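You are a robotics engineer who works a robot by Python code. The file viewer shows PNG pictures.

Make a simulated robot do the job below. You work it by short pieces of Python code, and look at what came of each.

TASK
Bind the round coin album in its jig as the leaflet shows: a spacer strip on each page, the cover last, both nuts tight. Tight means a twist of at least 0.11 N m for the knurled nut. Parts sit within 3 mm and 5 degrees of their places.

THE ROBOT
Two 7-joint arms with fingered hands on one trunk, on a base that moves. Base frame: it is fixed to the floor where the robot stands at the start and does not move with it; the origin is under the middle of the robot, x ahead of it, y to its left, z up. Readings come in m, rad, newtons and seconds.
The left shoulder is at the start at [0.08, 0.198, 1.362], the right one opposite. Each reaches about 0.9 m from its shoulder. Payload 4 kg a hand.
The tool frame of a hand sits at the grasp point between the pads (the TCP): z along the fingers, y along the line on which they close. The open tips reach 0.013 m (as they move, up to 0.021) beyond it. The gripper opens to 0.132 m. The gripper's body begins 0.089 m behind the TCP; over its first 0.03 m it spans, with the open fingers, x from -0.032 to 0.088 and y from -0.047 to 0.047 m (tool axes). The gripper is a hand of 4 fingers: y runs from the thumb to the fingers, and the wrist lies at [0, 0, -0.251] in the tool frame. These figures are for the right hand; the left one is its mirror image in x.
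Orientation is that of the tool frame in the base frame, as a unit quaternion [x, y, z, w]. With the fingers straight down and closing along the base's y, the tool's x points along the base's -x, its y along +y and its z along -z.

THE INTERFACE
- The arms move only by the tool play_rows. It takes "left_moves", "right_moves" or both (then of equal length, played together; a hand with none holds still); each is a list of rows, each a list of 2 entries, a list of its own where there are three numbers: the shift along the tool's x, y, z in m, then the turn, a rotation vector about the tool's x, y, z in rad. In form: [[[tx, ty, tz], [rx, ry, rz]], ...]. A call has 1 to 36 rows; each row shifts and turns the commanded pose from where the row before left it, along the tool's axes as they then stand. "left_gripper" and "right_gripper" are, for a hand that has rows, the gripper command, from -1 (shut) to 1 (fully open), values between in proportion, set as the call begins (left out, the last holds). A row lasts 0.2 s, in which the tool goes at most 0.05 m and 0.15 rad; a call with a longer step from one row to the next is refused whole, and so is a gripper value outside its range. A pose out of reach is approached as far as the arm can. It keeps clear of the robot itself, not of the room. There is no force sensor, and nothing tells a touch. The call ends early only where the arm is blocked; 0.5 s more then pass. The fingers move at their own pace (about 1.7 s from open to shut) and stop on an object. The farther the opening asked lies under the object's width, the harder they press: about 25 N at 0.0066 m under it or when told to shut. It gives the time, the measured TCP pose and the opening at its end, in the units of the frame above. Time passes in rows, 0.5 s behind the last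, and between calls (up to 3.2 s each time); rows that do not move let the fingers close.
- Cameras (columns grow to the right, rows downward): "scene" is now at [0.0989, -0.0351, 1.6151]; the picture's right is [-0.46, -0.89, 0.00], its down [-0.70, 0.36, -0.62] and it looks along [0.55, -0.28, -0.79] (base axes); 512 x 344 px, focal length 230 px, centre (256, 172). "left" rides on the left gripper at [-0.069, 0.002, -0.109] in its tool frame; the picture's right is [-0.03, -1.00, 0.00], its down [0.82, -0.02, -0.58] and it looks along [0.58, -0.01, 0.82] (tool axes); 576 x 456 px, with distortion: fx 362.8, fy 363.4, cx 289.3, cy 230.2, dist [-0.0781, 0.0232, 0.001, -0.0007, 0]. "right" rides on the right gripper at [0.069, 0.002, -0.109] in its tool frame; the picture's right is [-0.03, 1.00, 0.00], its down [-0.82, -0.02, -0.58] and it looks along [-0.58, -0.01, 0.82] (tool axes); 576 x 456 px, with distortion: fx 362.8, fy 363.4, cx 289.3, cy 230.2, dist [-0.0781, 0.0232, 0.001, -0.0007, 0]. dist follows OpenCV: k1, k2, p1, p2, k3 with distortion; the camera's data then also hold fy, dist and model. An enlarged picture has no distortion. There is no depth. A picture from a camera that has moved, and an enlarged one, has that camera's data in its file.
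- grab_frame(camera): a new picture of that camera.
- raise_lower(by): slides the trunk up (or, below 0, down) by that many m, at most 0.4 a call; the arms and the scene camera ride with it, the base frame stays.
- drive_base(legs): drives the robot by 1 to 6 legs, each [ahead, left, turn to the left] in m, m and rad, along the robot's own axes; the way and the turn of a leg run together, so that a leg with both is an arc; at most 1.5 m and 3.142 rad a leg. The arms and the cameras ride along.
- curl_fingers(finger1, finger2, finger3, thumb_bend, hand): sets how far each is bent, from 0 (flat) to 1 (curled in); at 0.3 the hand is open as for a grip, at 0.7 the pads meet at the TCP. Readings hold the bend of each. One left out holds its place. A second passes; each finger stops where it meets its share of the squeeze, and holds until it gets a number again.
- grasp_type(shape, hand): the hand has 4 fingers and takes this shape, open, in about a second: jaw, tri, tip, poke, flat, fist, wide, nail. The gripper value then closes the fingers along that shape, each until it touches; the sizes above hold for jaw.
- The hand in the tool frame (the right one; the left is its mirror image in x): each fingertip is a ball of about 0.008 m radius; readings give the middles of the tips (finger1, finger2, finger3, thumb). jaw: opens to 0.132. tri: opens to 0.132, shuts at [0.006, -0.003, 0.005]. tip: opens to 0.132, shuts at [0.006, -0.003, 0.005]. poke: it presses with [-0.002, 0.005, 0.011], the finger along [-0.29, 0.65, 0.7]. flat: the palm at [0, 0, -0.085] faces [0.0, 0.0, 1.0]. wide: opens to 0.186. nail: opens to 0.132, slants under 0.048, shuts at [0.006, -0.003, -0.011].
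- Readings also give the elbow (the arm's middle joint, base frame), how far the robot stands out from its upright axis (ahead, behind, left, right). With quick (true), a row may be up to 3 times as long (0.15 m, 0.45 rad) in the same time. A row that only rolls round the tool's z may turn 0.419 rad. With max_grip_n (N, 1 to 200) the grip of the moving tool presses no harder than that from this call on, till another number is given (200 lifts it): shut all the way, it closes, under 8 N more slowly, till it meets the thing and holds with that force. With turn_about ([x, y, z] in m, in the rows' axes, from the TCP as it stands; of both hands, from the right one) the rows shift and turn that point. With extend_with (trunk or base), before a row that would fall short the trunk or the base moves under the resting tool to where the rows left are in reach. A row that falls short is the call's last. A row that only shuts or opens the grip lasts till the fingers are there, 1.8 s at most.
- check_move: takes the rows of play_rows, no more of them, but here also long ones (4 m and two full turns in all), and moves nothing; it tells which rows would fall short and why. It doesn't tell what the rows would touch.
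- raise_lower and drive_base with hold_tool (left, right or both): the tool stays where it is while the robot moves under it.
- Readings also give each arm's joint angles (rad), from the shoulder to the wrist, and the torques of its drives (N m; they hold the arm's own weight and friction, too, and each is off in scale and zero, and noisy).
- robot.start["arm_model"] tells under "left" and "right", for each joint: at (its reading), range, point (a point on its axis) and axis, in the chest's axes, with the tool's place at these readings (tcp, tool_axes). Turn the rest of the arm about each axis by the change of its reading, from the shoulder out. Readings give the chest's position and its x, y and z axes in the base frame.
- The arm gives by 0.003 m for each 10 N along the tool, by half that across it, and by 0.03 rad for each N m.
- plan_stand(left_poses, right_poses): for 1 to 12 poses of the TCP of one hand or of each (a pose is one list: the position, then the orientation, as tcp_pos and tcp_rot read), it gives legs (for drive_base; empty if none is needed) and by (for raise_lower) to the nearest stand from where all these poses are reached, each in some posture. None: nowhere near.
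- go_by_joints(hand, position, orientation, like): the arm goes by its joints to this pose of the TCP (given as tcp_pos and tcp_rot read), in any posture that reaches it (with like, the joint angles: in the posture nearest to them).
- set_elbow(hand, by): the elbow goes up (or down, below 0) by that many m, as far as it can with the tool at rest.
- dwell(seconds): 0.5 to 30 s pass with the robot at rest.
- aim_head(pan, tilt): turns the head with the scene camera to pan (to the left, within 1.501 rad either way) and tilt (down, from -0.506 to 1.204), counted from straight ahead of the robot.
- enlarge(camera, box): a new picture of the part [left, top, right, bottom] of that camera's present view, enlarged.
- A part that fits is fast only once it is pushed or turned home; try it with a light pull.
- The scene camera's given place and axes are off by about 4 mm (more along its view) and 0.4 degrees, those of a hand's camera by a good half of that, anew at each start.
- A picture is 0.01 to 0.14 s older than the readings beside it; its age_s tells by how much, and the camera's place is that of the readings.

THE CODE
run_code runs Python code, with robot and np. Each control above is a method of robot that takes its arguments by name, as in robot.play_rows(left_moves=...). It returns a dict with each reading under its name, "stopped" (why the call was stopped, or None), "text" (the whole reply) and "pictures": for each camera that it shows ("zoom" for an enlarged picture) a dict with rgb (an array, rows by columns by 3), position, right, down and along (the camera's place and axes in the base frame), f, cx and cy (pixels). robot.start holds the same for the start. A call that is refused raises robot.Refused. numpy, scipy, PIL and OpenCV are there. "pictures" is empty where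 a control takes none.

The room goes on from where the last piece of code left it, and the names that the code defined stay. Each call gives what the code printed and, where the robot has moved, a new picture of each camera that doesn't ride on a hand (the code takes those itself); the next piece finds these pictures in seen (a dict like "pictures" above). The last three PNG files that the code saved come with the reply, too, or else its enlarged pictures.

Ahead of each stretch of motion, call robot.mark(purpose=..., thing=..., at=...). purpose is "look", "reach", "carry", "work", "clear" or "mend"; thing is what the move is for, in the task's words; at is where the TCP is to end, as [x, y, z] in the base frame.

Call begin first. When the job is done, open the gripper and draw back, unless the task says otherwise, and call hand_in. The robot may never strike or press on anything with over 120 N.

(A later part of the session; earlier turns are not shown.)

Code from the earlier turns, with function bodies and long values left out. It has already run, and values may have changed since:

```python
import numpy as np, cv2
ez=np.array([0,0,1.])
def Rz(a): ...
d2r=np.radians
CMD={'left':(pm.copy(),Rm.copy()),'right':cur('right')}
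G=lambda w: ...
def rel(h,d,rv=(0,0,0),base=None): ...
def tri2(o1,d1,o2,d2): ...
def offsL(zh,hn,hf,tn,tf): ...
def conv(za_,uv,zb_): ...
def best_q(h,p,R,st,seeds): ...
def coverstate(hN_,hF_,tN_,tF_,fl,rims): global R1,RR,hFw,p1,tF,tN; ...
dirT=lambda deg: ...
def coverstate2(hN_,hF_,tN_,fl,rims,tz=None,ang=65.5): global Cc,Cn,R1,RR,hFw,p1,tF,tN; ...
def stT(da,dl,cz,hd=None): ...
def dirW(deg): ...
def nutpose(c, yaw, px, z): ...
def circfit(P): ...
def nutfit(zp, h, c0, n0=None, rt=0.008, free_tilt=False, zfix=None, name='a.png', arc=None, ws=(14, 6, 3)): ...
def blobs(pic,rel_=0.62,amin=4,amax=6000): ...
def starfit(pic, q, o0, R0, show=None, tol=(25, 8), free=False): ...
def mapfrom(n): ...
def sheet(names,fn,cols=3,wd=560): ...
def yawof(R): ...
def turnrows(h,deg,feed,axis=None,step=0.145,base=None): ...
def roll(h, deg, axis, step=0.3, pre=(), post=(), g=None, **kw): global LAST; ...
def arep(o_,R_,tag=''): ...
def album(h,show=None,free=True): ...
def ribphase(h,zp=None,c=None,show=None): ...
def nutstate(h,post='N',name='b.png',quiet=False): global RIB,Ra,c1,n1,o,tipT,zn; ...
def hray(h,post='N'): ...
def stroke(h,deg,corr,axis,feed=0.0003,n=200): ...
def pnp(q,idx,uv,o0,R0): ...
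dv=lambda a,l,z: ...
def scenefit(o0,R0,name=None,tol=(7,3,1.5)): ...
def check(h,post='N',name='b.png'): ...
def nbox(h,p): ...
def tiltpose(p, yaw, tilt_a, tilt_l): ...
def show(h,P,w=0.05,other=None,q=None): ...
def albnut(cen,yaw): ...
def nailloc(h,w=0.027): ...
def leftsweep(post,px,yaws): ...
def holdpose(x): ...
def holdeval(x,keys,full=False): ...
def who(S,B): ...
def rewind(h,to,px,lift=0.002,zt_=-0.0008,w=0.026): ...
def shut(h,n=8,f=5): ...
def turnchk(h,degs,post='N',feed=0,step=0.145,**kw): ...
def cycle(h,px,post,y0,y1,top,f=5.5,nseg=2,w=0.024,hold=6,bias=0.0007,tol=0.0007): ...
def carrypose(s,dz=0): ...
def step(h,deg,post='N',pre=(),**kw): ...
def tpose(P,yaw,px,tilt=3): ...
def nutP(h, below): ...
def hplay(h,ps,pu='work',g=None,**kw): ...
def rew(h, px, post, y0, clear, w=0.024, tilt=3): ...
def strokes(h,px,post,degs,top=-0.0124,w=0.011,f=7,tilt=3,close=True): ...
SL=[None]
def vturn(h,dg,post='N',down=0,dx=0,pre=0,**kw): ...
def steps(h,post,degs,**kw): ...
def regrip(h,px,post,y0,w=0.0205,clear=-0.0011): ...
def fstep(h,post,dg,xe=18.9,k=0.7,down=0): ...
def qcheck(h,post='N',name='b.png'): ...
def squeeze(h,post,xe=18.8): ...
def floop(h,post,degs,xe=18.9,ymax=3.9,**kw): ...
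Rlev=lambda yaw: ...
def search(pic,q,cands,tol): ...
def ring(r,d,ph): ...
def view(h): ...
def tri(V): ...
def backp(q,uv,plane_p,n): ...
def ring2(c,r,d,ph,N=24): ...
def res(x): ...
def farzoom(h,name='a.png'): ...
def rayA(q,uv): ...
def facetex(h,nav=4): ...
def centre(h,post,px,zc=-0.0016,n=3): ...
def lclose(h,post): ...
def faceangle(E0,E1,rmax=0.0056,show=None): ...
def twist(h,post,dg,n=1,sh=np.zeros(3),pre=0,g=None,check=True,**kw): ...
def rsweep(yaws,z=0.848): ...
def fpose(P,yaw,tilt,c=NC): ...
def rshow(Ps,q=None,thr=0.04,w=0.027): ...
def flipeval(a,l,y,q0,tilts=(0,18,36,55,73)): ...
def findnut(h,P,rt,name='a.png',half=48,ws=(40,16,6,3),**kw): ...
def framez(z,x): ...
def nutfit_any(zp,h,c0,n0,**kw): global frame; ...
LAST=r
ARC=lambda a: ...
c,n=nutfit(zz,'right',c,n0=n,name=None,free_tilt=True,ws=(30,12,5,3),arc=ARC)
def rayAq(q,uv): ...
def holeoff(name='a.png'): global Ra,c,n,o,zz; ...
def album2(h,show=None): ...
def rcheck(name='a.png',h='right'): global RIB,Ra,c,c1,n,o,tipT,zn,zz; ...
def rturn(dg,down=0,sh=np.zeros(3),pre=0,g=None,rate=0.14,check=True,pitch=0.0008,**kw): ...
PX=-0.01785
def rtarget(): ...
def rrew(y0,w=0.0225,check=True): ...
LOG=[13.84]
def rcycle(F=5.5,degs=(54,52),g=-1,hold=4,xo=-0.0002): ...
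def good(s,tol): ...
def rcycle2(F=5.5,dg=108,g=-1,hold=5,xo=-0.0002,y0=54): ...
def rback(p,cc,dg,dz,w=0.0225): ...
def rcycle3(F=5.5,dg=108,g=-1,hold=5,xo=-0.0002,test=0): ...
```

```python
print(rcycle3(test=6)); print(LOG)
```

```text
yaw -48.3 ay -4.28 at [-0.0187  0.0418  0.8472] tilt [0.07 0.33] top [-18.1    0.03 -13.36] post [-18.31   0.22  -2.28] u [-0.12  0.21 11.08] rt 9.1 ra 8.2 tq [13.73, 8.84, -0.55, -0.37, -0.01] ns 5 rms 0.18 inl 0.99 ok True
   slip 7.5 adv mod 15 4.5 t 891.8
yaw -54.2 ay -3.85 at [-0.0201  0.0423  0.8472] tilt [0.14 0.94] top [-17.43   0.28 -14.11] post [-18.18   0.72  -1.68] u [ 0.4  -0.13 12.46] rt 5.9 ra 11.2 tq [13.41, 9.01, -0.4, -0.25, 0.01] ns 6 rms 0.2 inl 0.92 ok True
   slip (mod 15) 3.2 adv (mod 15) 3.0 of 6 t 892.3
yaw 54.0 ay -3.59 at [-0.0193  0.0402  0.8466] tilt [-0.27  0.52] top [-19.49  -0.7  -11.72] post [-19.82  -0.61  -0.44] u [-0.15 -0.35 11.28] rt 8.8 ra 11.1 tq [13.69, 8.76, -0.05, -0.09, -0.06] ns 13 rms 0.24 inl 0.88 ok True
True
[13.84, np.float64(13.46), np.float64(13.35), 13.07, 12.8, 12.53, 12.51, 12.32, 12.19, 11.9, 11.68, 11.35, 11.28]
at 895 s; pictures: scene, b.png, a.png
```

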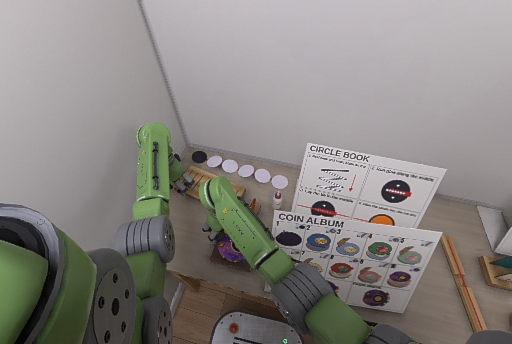

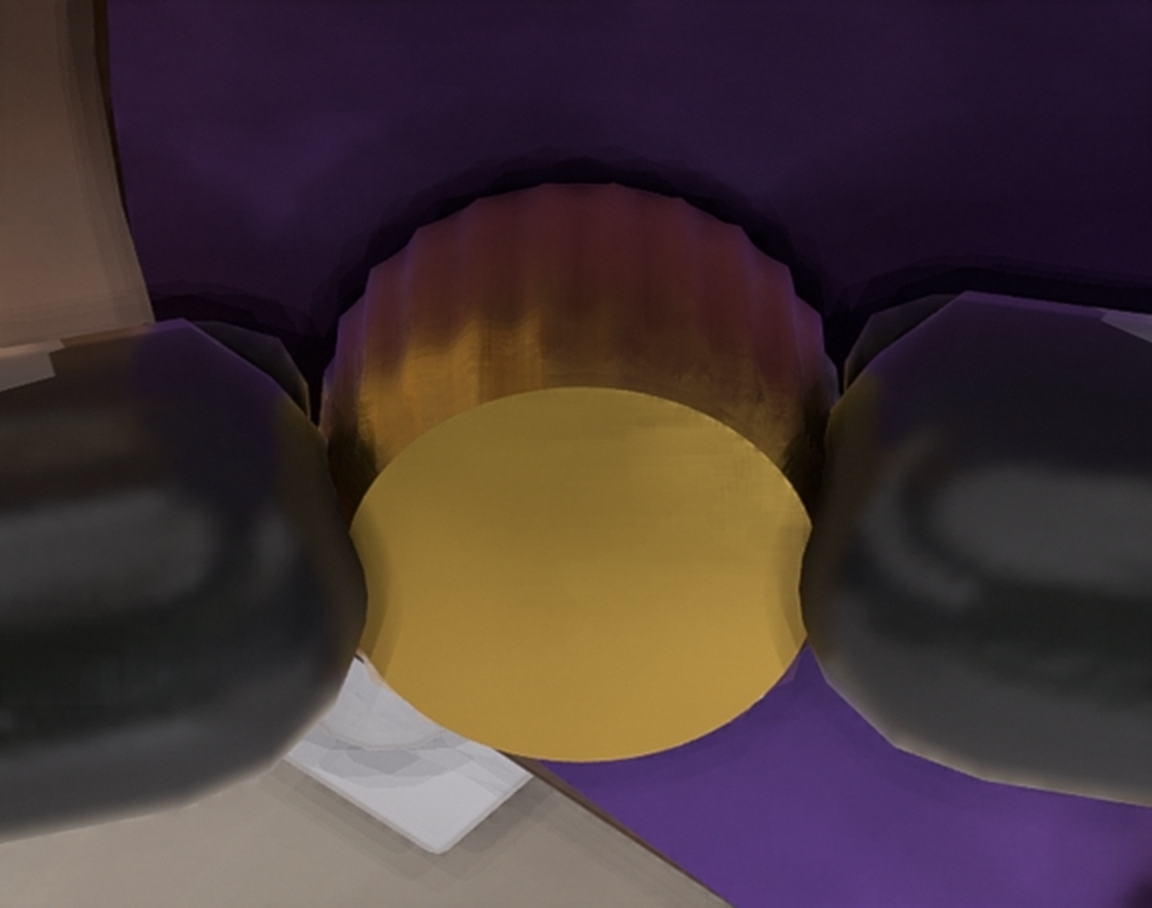

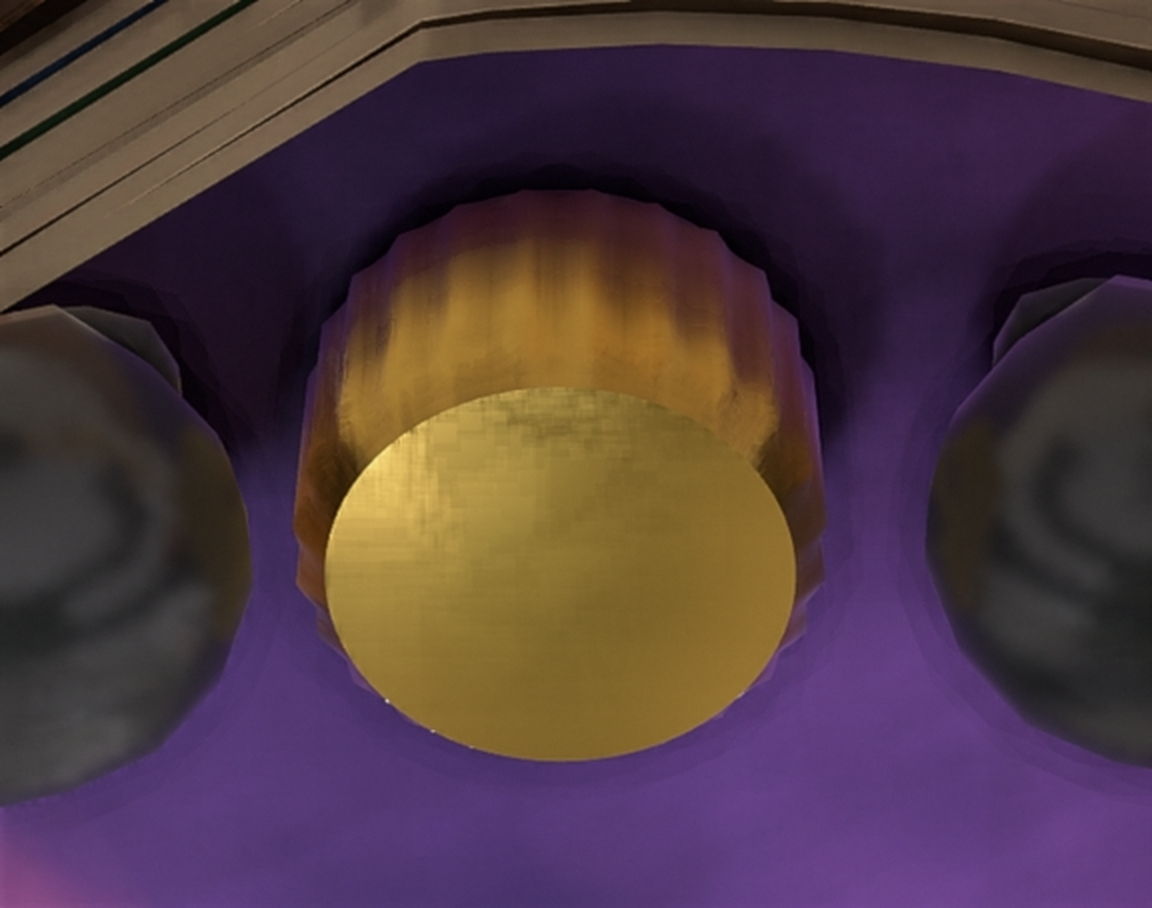

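```python
e=c-rtarget();print(e*1e3)
e=np.where(np.abs(e)>0.0004,0.8*e,0)
hplay('right',[rel('right',list(e))],'reach');s=rcheck()
```

```text
[-1.636  -0.8021  0.4595]
yaw 53.8 ay -3.96 at [-0.0199  0.0424  0.847 ] tilt [-0.14  0.44] top [-18.43  -0.39 -12.51] post [-18.71  -0.3   -1.32] u [-0.19 -0.38 11.18] rt 8.7 ra 10.9 tq [13.61, 9.18, 0.05, -0.05, 0.0] ns 13 rms 0.17 inl 0.91 ok True
at 896 s; pictures: scene, a.png
```

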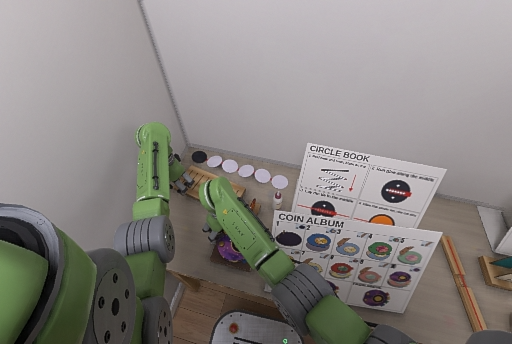

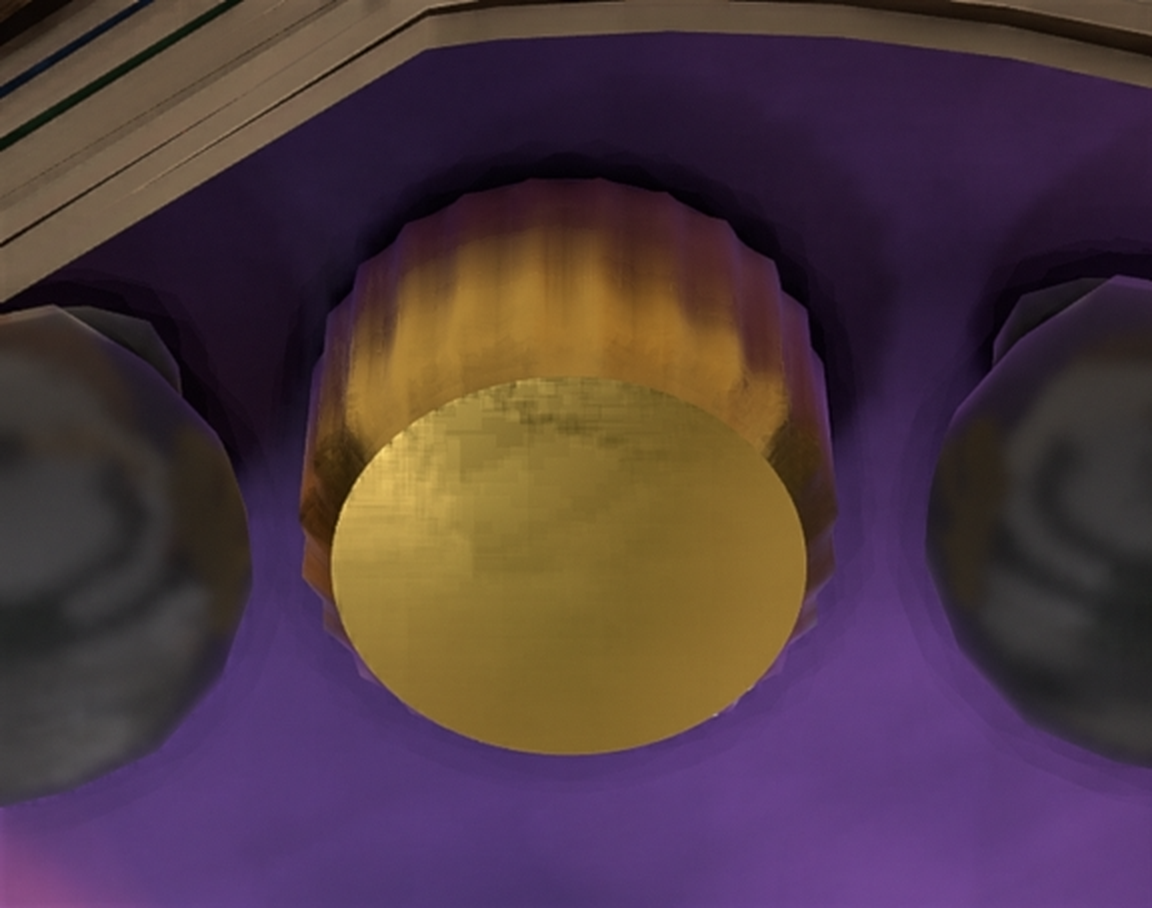

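```python
import types
fs=[(k,v) for k,v in globals().items() if isinstance(v,types.FunctionType)]
print([k for k,v in fs][-70:])
print(PX,G(0.0065),G(0.0225))
```

```text
['roll', 'ribphase', 'arep', 'rewind', 'hray', 'stroke', 'pnp', 'scenefit', 'check', 'nbox', 'tiltpose', 'albnut', 'carrypose', 'nailloc', 'leftsweep', 'holdpose', 'holdeval', 'differential_evolution', 'who', 'shut', 'qcheck', 'turnchk', 'cycle', 'step', 'tpose', 'nutP', 'hplay', 'rew', 'strokes', 'vturn', 'steps', 'regrip', 'fstep', 'floop', 'qcheck0', 'squeeze', 'Rlev', 'search', 'ring', 'view', 'backp', 'ring2', 'farzoom', 'rayA', 'facetex', 'centre', 'lclose', 'faceangle', 'twist', 'rsweep', 'fpose', 'rshow', 'flipeval', 'findnut', 'framez', '_fr', 'nutfit_any', 'ARC', 'rayAq', 'holeoff', 'album2', 'rcheck', 'rturn', 'rtarget', 'rrew', 'rcycle', 'good', 'rcycle2', 'rback', 'rcycle3']
-0.01785 -0.9015151515151515 -0.6590909090909092
at 896 s; pictures: none, as the robot has not moved
```

```python
P0=CMD['right'];CC0=P0[0]+P0[1]@(c-0.004*n)
s=rturn(6,down=0.0001,sh=P0[1]@np.array([-0.0003,0,0]),pre=3,g=-1,max_grip_n=10)
```

```text
yaw 47.7 ay -4.0 at [-0.0205  0.0425  0.8481] tilt [-0.1   0.34] top [-18.08   0.45 -13.59] post [-18.27   0.59  -2.43] u [-0.31 -0.37 11.15] rt 5.0 ra 13.2 tq [14.96, 9.64, 0.16, -0.05, -0.02] ns 11 rms 0.21 inl 0.92 ok True
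   slip (mod 15) 3.7 adv (mod 15) 2.3 of 6 t 902.3
at 902 s; pictures: scene, a.png
```

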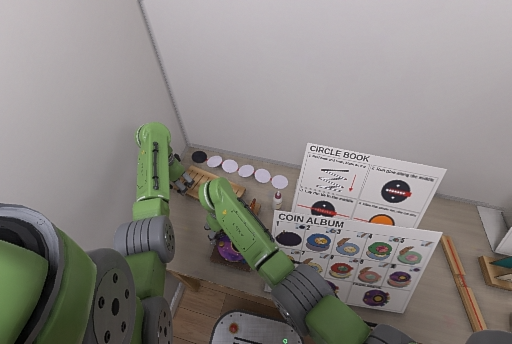

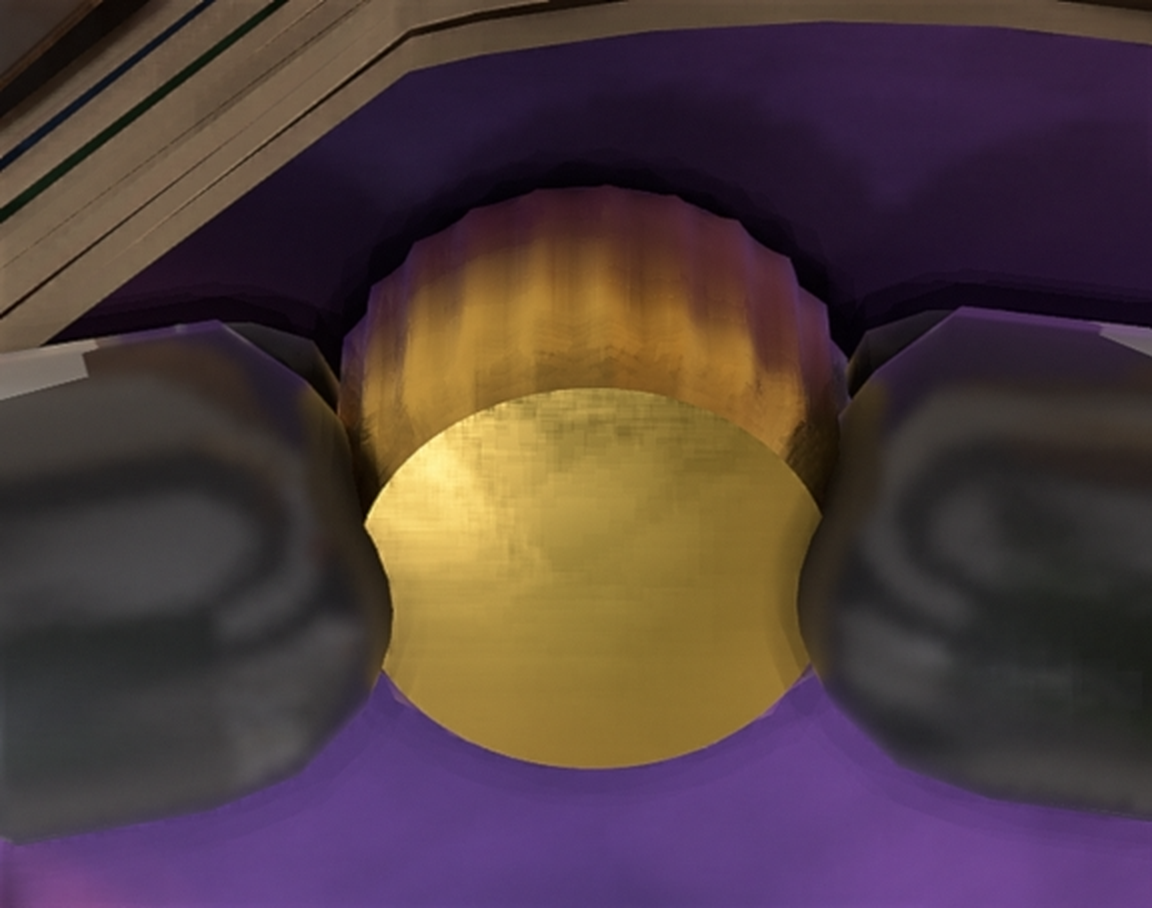

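```python
def rstep(dg,k=0.6,xe=-18.0,**kw):
    s0=SL[0];dx=np.clip(k*(s0['top'][0]-xe),-1.0,1.0)*1e-3 if abs(s0['top'][0]-xe)>0.35 else 0
    s=rturn(dg,sh=dx*CMD['right'][1][:,0],**kw)
    return s,(s['ra']-s0['ra']+2.5)%15-2.5
s,adv=rstep(11,rate=0.1)
if good(s,1.2) and adv>5: s,adv=rstep(11,rate=0.1)
if good(s,1.2) and adv>5: s,adv=rstep(10,rate=0.1)
if not good(s,1.2): print('CHANGE')
```

```text
yaw 36.5 ay -4.34 at [-0.0208  0.0422  0.8481] tilt [-0.47  0.03] top [-18.01   0.43 -13.62] post [-18.19   0.63  -2.3 ] u [-0.36 -0.2  11.32] rt 4.6 ra 8.7 tq [14.05, 8.81, 0.05, -0.02, -0.02] ns 7 rms 0.24 inl 0.96 ok True
   slip (mod 15) 0.4 adv (mod 15) 10.5 of 11 t 903.1
yaw 25.9 ay -4.65 at [-0.0199  0.0422  0.848 ] tilt [-0.18  0.59] top [-17.93   0.35 -13.75] post [-18.24   0.49  -2.45] u [-0.25 -0.26 11.29] rt 4.5 ra 3.9 tq [14.3, 8.82, 0.02, 0.16, 0.01] ns 9 rms 0.27 inl 0.94 ok True
   slip (mod 15) 0.1 adv (mod 15) 10.2 of 11 t 903.8
yaw 15.7 ay -4.62 at [-0.0199  0.0422  0.8476] tilt [-0.26  0.42] top [-17.89   0.5  -13.9 ] post [-18.16   0.65  -2.64] u [-0.31 -0.18 11.26] rt 3.7 ra 13.4 tq [14.24, 8.98, 0.15, 0.03, 0.0] ns 10 rms 0.22 inl 0.96 ok True
   slip (mod 15) 0.8 adv (mod 15) 9.5 of 10 t 904.5
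at 904 s; pictures: scene, a.png
```

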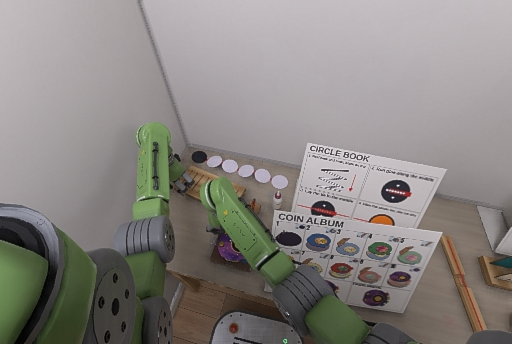

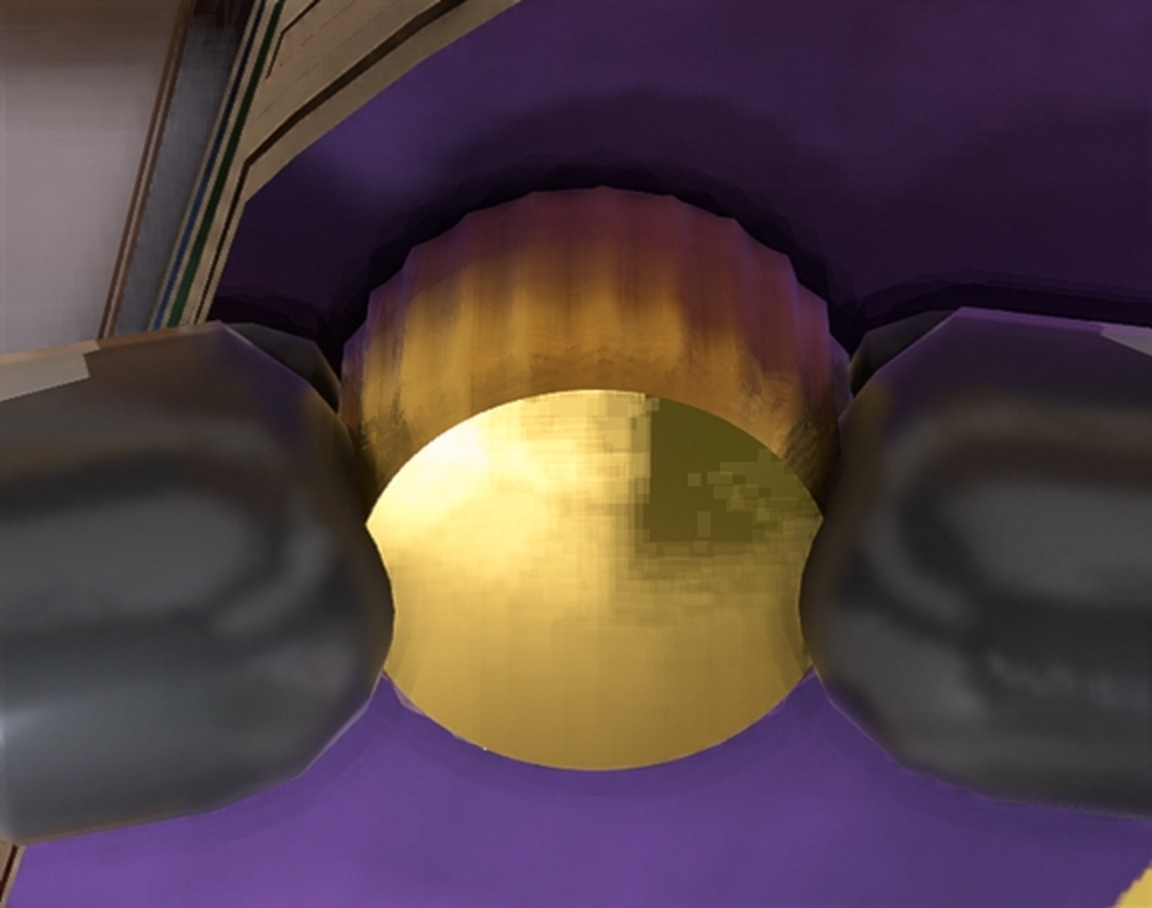

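```python
def fback(y0=54,w=0.0225):
    # open and swing back round the nut's axis
    C,Rc=CMD['right'];y=yawof(Rc);cc=C+Rc@(c-0.004*n);dg=y0-y;N=max(1,int(np.ceil(d2r(dg)/0.25)))
    ps=[CMD['right']]*2+[(cc+Rz(d2r(dg)*k/N)@(C-cc)+(0.0006*(k<N)+0.0003)*ez,Rz(d2r(dg)*k/N)@Rc) for k in range(1,N+1)]
    hplay('right',ps,'work',G(w),max_grip_n=200,quick=True);s=rcheck();LOG.append(float(s['u'][2]));return s
s=fback()
```

```text
yaw 53.8 ay -3.49 at [-0.0187  0.0426  0.8478] tilt [-0.11  0.54] top [-18.87   1.15 -12.42] post [-19.2    1.32  -1.24] u [-0.23 -0.33 11.18] rt 11.3 ra 14.0 tq [13.48, 8.77, -0.05, 0.05, -0.07] ns 12 rms 0.21 inl 0.84 ok True
at 907 s; pictures: scene, a.png
```

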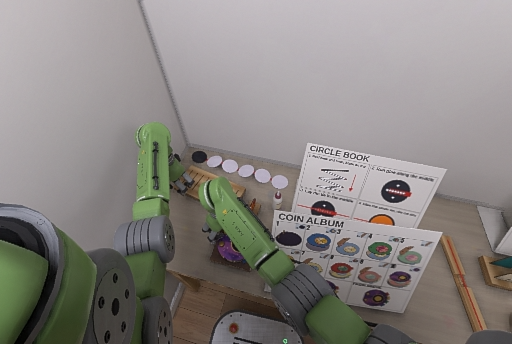

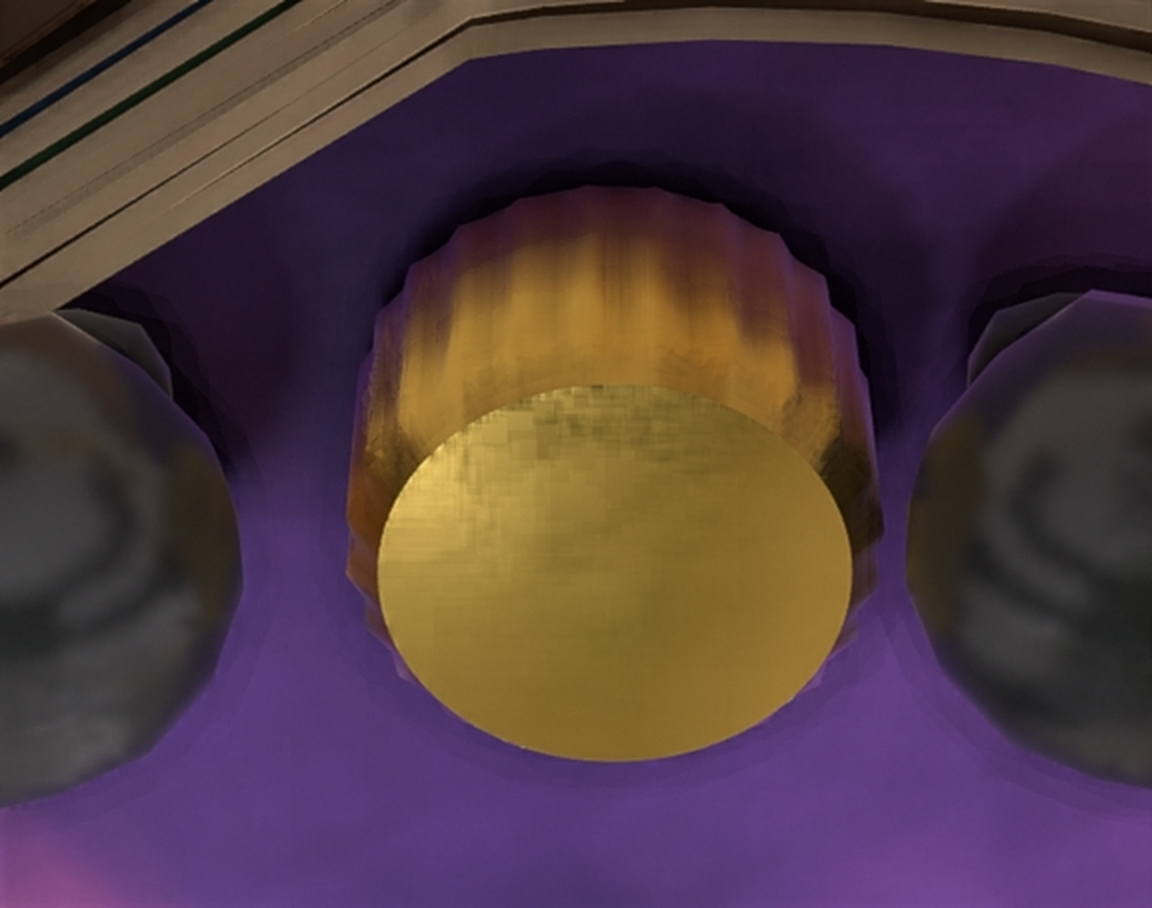

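```python
def fstroke(F=10,d1=32,d2=11,hold=4):
    e=c-np.array([-0.01795,0.0003,-0.0126]);e=np.where(np.abs(e)>0.00035,0.8*e,0)
    if abs(e[0])>0.0011:
        hplay('right',[rel('right',list(e))],'reach');rcheck();e=c-np.array([-0.01795,0.0003,-0.0126]);e=np.where(np.abs(e)>0.00035,0.8*e,0)
    sh=CMD['right'][1]@e
    # turn about the nut's axis as it will lie after the shift
    s0=SL[0];C,Rc=CMD['right'];cc=C+Rc@(c-0.004*n);N=int(np.ceil(d2r(d1)/0.146));p=C+sh
    ps=[(p,Rc)]*hold+[(cc+Rz(-d2r(d1)*k/N)@(p-cc)-0.0001*ez,Rz(-d2r(d1)*k/N)@Rc) for k in range(1,N+1)]
    hplay('right',ps,'work',-1,max_grip_n=F);s=rcheck('b.png');print('   slip',round((s0['rt']-s['rt']+3)%15-3,1),'adv mod 15',round((s['ra']-s0['ra']+2.5)%15-2.5,1),'of',d1,'t',LAST['time'])
    if not good(s,1.5):
        hplay('right',[CMD['right']]*2,'work',G(0.0225),max_grip_n=200);print('CHANGE, opened');rcheck();return None
    s,adv=rstep(d2,rate=0.1)
    ok=good(s,2.0);s=fback()
    return adv if ok and s['inl']>0.6 and s['ns']>=6 else None
print(fstroke())
```

```text
yaw 21.7 ay -4.58 at [-0.0196  0.0419  0.8467] tilt [-0.07  0.41] top [-18.04   0.15 -13.13] post [-18.16   0.31  -2.01] u [-0.44 -0.24 11.11] rt 0.0 ra 3.6 tq [14.24, 8.85, -0.5, -0.21, 0.0] ns 11 rms 0.26 inl 0.84 ok True
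   slip 11.3 adv mod 15 4.6 of 32 t 909.9
yaw 10.8 ay -4.55 at [-0.0192  0.0418  0.8475] tilt [-0.18  0.4 ] top [-17.77   0.09 -13.2 ] post [-17.82   0.26  -2.16] u [-0.51 -0.12 11.03] rt 13.7 ra 13.3 tq [13.93, 8.77, -0.52, -0.16, 0.0] ns 9 rms 0.19 inl 0.89 ok True
   slip (mod 15) 1.3 adv (mod 15) 9.7 of 11 t 910.7
yaw 53.6 ay -4.37 at [-0.0195  0.0422  0.8471] tilt [0.06 0.43] top [-18.29  -0.69 -12.46] post [-18.64  -0.58  -1.24] u [-0.23 -0.28 11.22] rt 10.7 ra 12.7 tq [13.4, 8.54, 0.03, 0.04, 0.0] ns 13 rms 0.3 inl 0.79 ok True
9.700000000000001
at 913 s; pictures: scene, b.png, a.png
```

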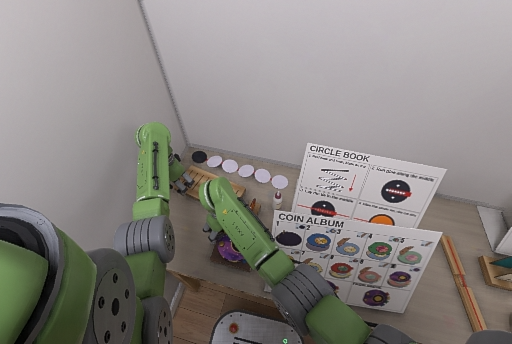

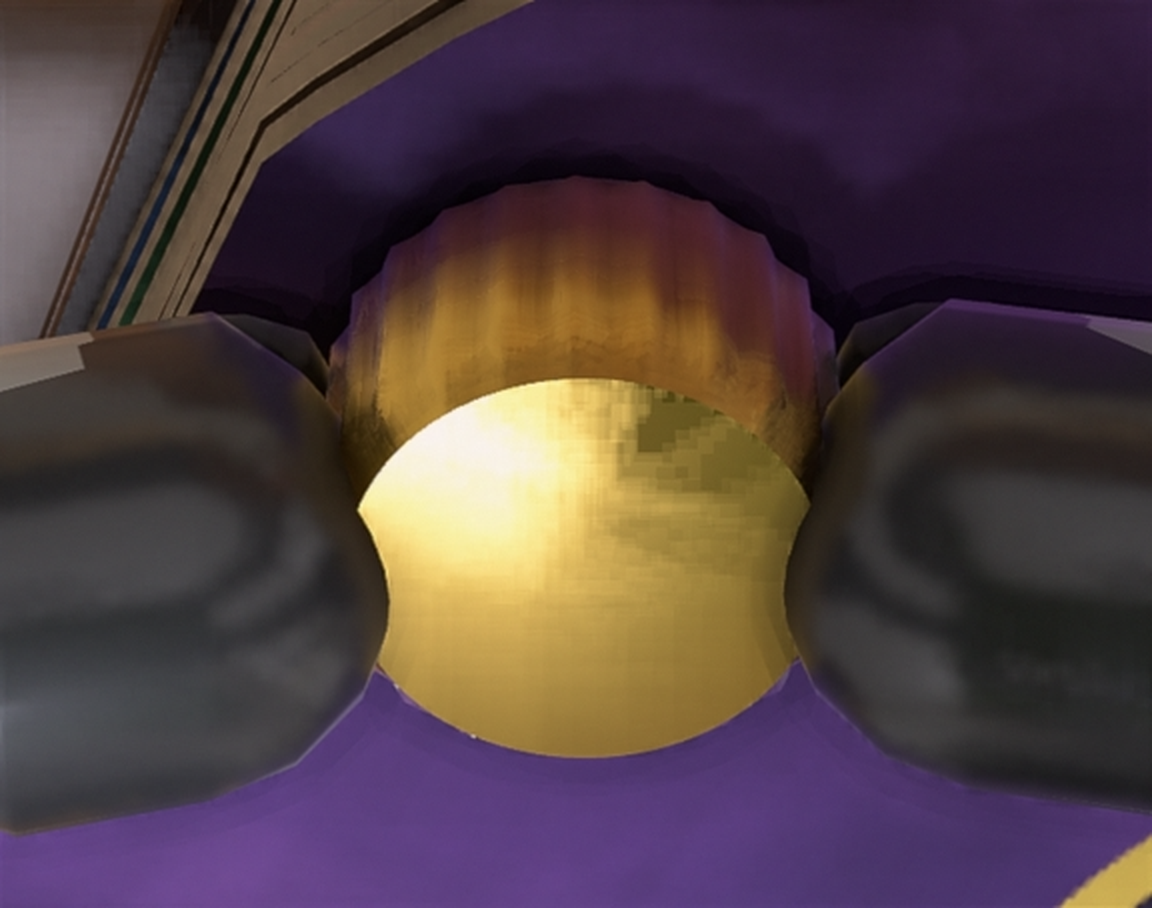

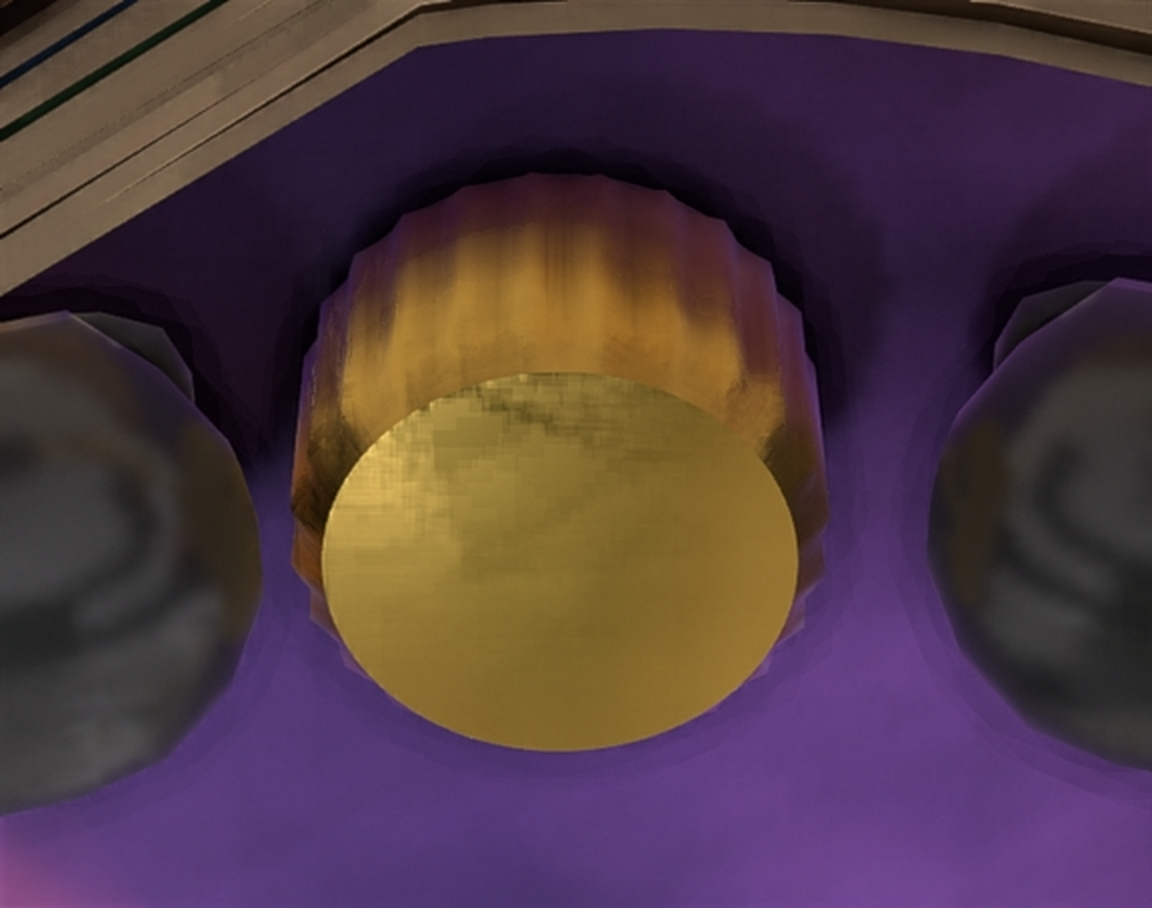

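```python
for i in range(3):
    a=fstroke();print('==',a)
    if a is None or a<7:break
```

```text
yaw 21.6 ay -4.54 at [-0.0203  0.0418  0.8472] tilt [0.16 0.63] top [-17.89  -0.56 -13.36] post [-18.08  -0.34  -2.24] u [-0.42 -0.21 11.12] rt 6.6 ra 10.4 tq [13.83, 8.84, 0.32, 0.1, 0.01] ns 11 rms 0.28 inl 0.88 ok True
   slip 4.1 adv mod 15 -2.3 of 32 t 920.0
yaw 10.6 ay -4.58 at [-0.0201  0.0417  0.8464] tilt [-0.14  0.36] top [-17.77  -0.44 -13.19] post [-17.72  -0.17  -2.28] u [-0.59 -0.09 10.9 ] rt 2.7 ra 2.5 tq [14.12, 9.2, 0.1, 0.07, 0.06] ns 9 rms 0.16 inl 0.87 ok True
   slip (mod 15) 3.9 adv (mod 15) 7.1 of 11 t 920.8
yaw 53.9 ay -4.42 at [-0.021   0.0411  0.8465] tilt [0.04 0.48] top [-18.89  -0.46 -12.24] post [-19.36  -0.3   -1.05] u [-0.19 -0.22 11.19] rt 14.8 ra 1.4 tq [13.57, 8.58, -0.01, -0.02, -0.07] ns 13 rms 0.3 inl 0.82 ok True
== 7.1
yaw 21.9 ay -5.56 at [-0.0191  0.0412  0.8472] tilt [0.04 0.4 ] top [-15.96   0.21 -13.24] post [-16.02   0.5   -2.27] u [-0.52 -0.13 10.95] rt 3.3 ra 5.8 tq [14.42, 9.19, -0.56, -0.57, 0.04] ns 10 rms 0.35 inl 0.81 ok True
   slip 11.5 adv mod 15 4.4 of 32 t 926.3
CHANGE, opened
yaw 22.0 ay -4.67 at [-0.0198  0.0424  0.8472] tilt [0.06 0.54] top [-16.43  -0.1  -12.13] post [-16.68   0.17  -0.91] u [-0.38 -0.08 11.23] rt 2.2 ra 5.5 tq [13.43, 8.24, 0.03, -0.06, -0.06] ns 12 rms 0.35 inl 0.84 ok True
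== None
at 928 s; pictures: scene, b.png, a.png
```

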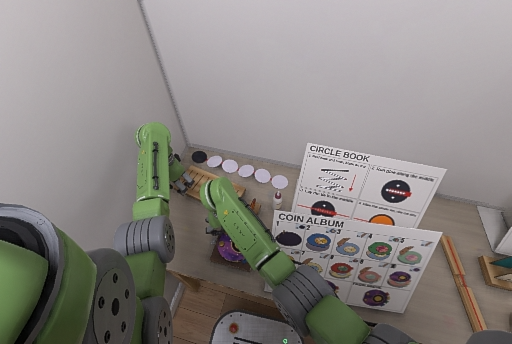

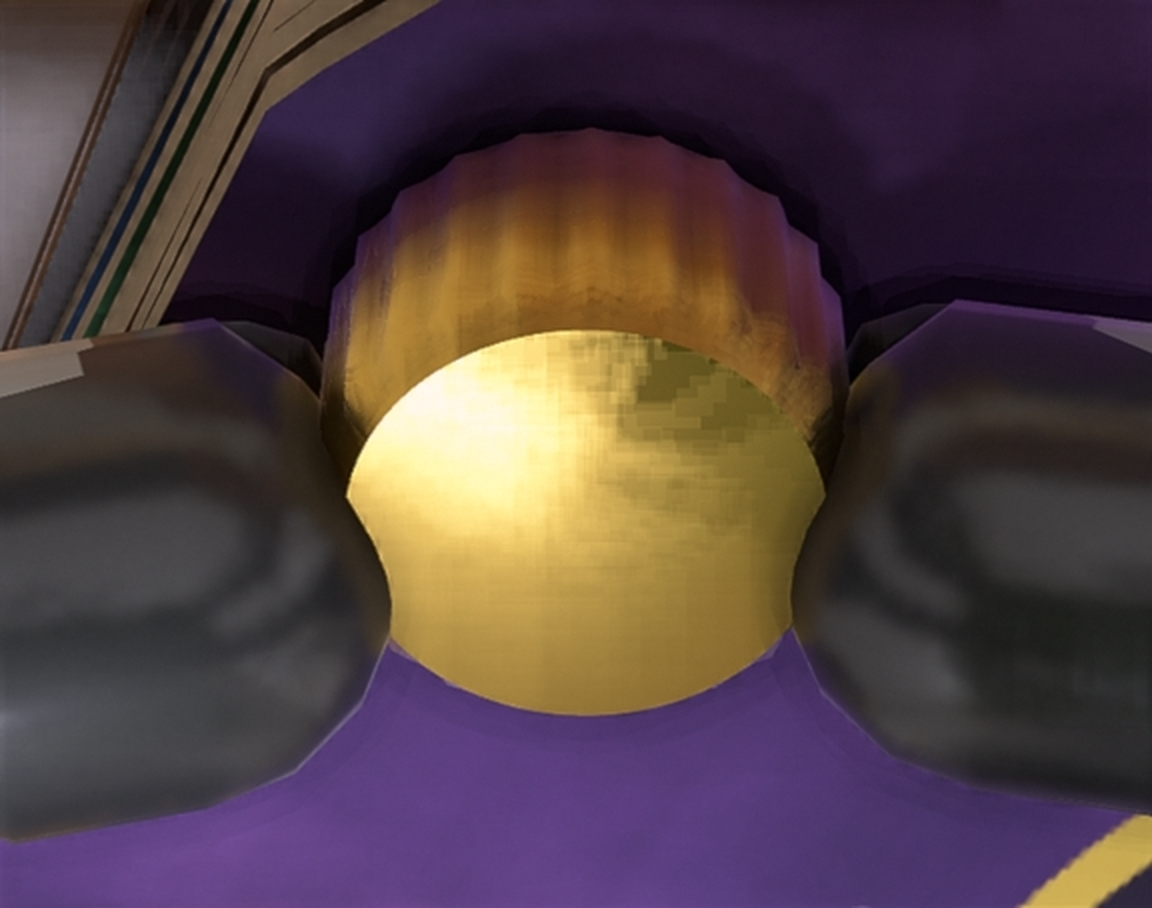

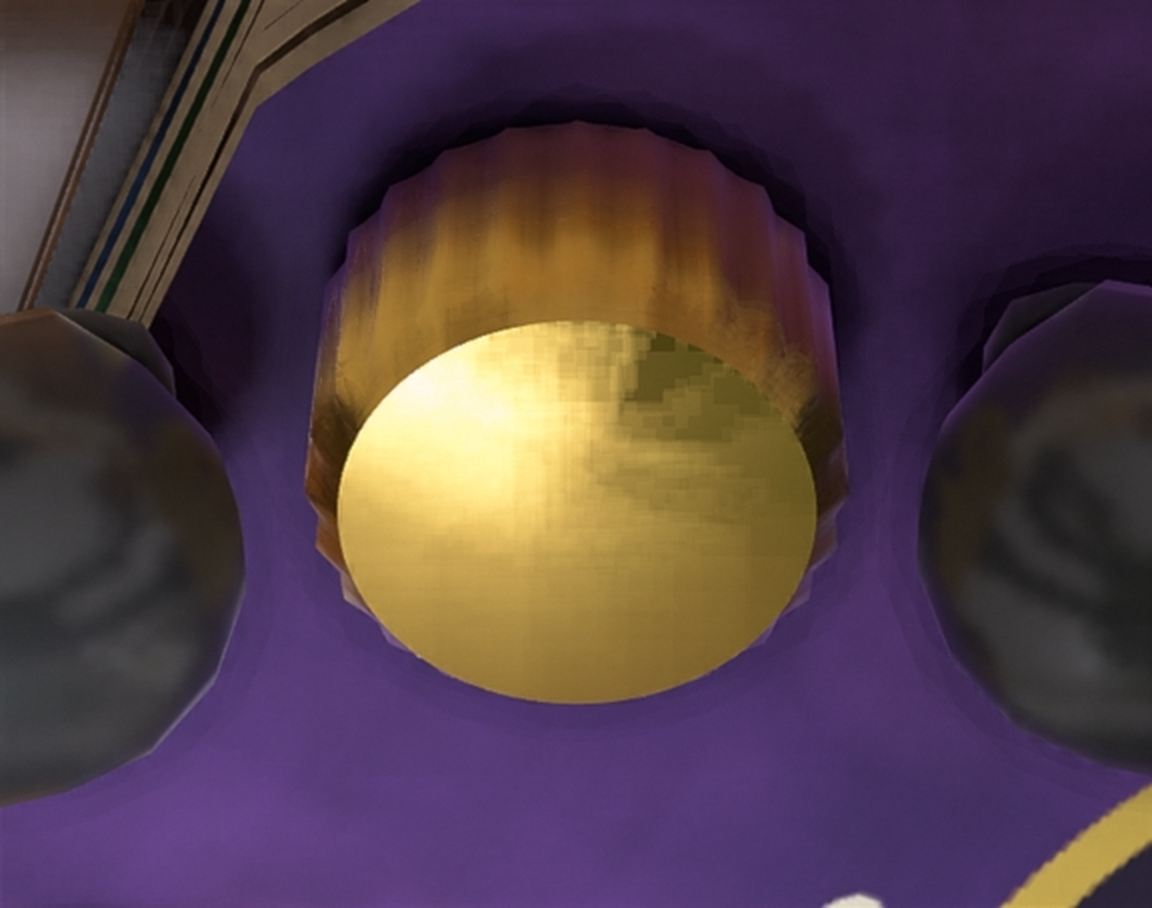

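```python
def fback(y0=54,w=0.0225,tg=np.array([-0.0178,0.0002,-0.0125]),pre=1):
    C,Rc=CMD['right'];y=yawof(Rc);e=c-tg;e=np.where(np.abs(e)>0.0005,e,0);e[2]=np.clip(e[2],-0.0003,0.0006);p=C+Rc@e;cc=C+Rc@(c-0.004*n);dg=y0-y;N=max(1,int(np.ceil(d2r(dg)/0.25)))
    ps=[CMD['right']]*pre+[(cc+Rz(d2r(dg)*k/N)@(C+(p-C)*min(1,2*k/N)-cc)+(0.0006*(k<N))*ez,Rz(d2r(dg)*k/N)@Rc) for k in range(1,N+1)]
    hplay('right',ps,'work',G(w),max_grip_n=200,quick=True);s=rcheck();LOG.append(float(s['u'][2]));return s
s=fback(pre=0)
```

```text
yaw 53.8 ay -4.81 at [-0.0201  0.0423  0.8476] tilt [0.13 0.42] top [-18.18   0.25 -12.23] post [-18.65   0.43  -1.05] u [-0.16 -0.17 11.19] rt 4.1 ra 5.5 tq [13.3, 8.55, 0.1, -0.02, -0.03] ns 13 rms 0.31 inl 0.88 ok True
at 929 s; pictures: scene, a.png
```

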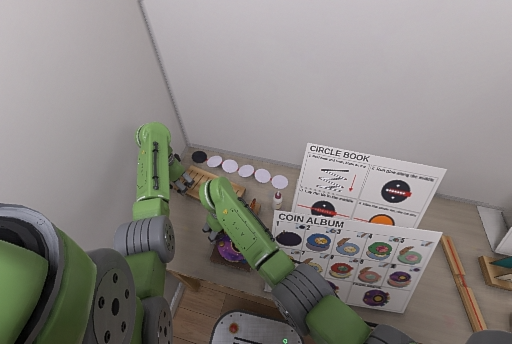

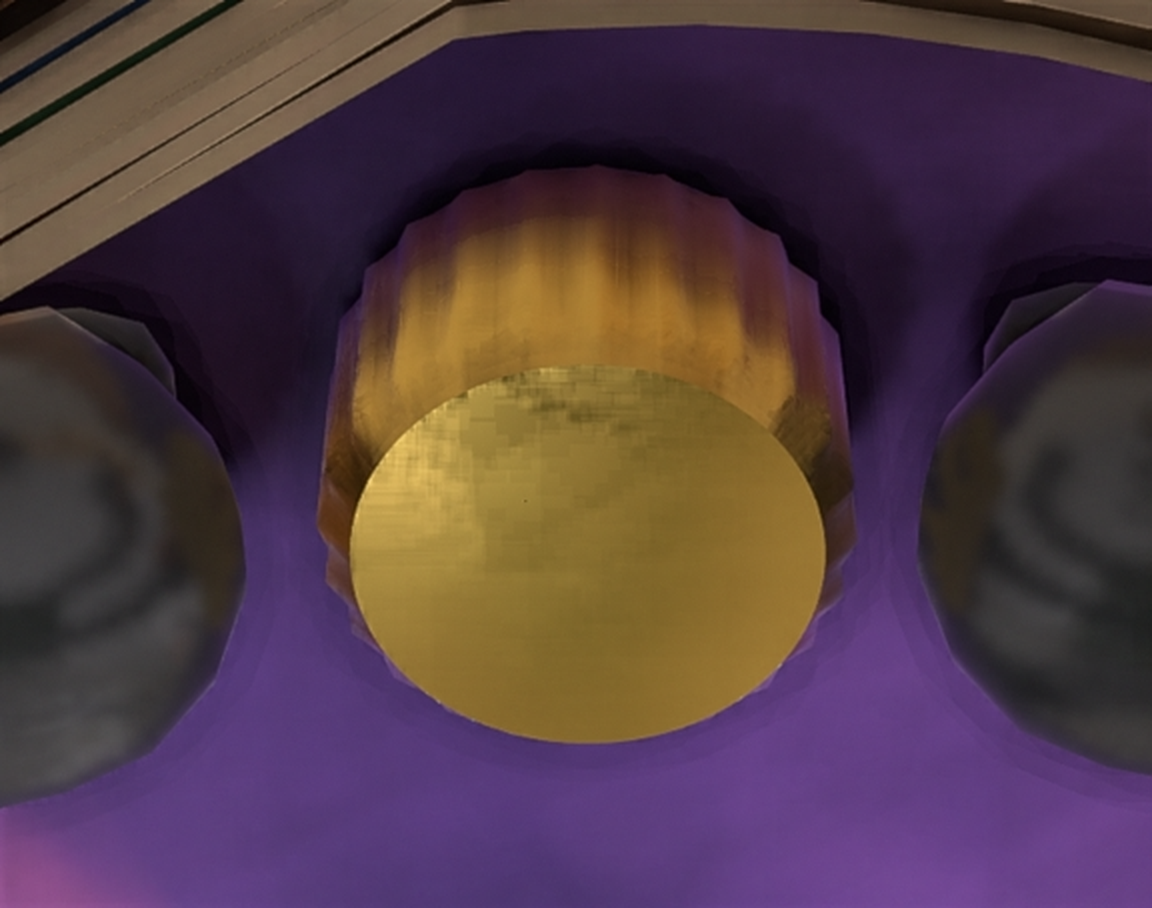

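```python
def ropen():
    hplay('right',[CMD['right']]*2,'work',G(0.0225),max_grip_n=200);return rcheck()
def firm(F=16,steps=(11,11,10),d0=7,down=0.0004,xe=-18.1,tol=1.3,g=-1):
    e=c[0]*1e3-(-18.0);sh=CMD['right'][1][:,0]*(0.8*e*1e-3 if abs(e)>0.4 else 0)
    s0=SL[0];s=rturn(d0,down=down,sh=sh,pre=4,g=g,max_grip_n=F);tot=(s['ra']-s0['ra']+2.5)%15-2.5;adv=9
    for dg in steps:
        if not(s['ok'] and abs(s['top'][0]-xe)<tol and abs(s['ay'])<6.0 and abs(s['tilt'][0])<1.2 and abs(s['tilt'][1]-0.5)<1.2):print('CHANGE');break
        s,adv=rstep(dg,xe=xe,rate=0.1);tot+=adv
        if adv<2:print('stuck');break
    print('total',round(tot,1));return s,tot,adv
s,tot,adv=firm()
s=fback()
```

```text
yaw 46.9 ay -5.2 at [-0.0207  0.0425  0.8481] tilt [0.11 0.47] top [-17.75  -0.29 -14.15] post [-18.13  -0.05  -2.98] u [-0.25 -0.19 11.18] rt 13.1 ra 6.0 tq [14.37, 9.29, 0.03, -0.13, 0.03] ns 11 rms 0.17 inl 0.93 ok True
   slip (mod 15) 6.0 adv (mod 15) 0.5 of 7 t 931.3
yaw 35.7 ay -4.98 at [-0.0186  0.0419  0.8471] tilt [-0.17  0.36] top [-17.26  -0.15 -14.31] post [-17.29   0.25  -3.46] u [-0.6  -0.2  10.84] rt 7.2 ra 11.5 tq [15.35, 9.83, -0.01, -0.64, 0.05] ns 7 rms 0.1 inl 0.9 ok True
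   slip (mod 15) 5.9 adv (mod 15) 5.5 of 11 t 932.3
yaw 24.7 ay -5.13 at [-0.0185  0.042   0.8466] tilt [-0.02  0.57] top [-18.13  -0.12 -14.05] post [-18.36   0.14  -2.9 ] u [-0.39 -0.12 11.15] rt 2.7 ra 2.8 tq [15.05, 9.85, 0.03, -0.38, 0.04] ns 9 rms 0.27 inl 0.93 ok True
   slip (mod 15) 4.5 adv (mod 15) 6.3 of 11 t 933.0
yaw 14.9 ay -5.1 at [-0.0202  0.0418  0.8466] tilt [-0.11  0.37] top [-18.54   0.03 -13.93] post [-18.73   0.31  -2.89] u [-0.4  -0.02 11.04] rt 13.7 ra 8.7 tq [14.88, 9.84, -0.25, -0.26, 0.03] ns 9 rms 0.26 inl 0.94 ok True
   slip (mod 15) 4.0 adv (mod 15) 5.9 of 10 t 933.7
total 18.2
yaw 53.9 ay -4.51 at [-0.0188  0.0423  0.8465] tilt [0.07 0.44] top [-17.79   0.19 -12.3 ] post [-18.28   0.4   -1.16] u [-0.24 -0.13 11.14] rt 6.3 ra 7.8 tq [13.73, 8.52, 0.12, 0.09, -0.05] ns 12 rms 0.18 inl 0.8 ok True
at 936 s; pictures: scene, a.png
```

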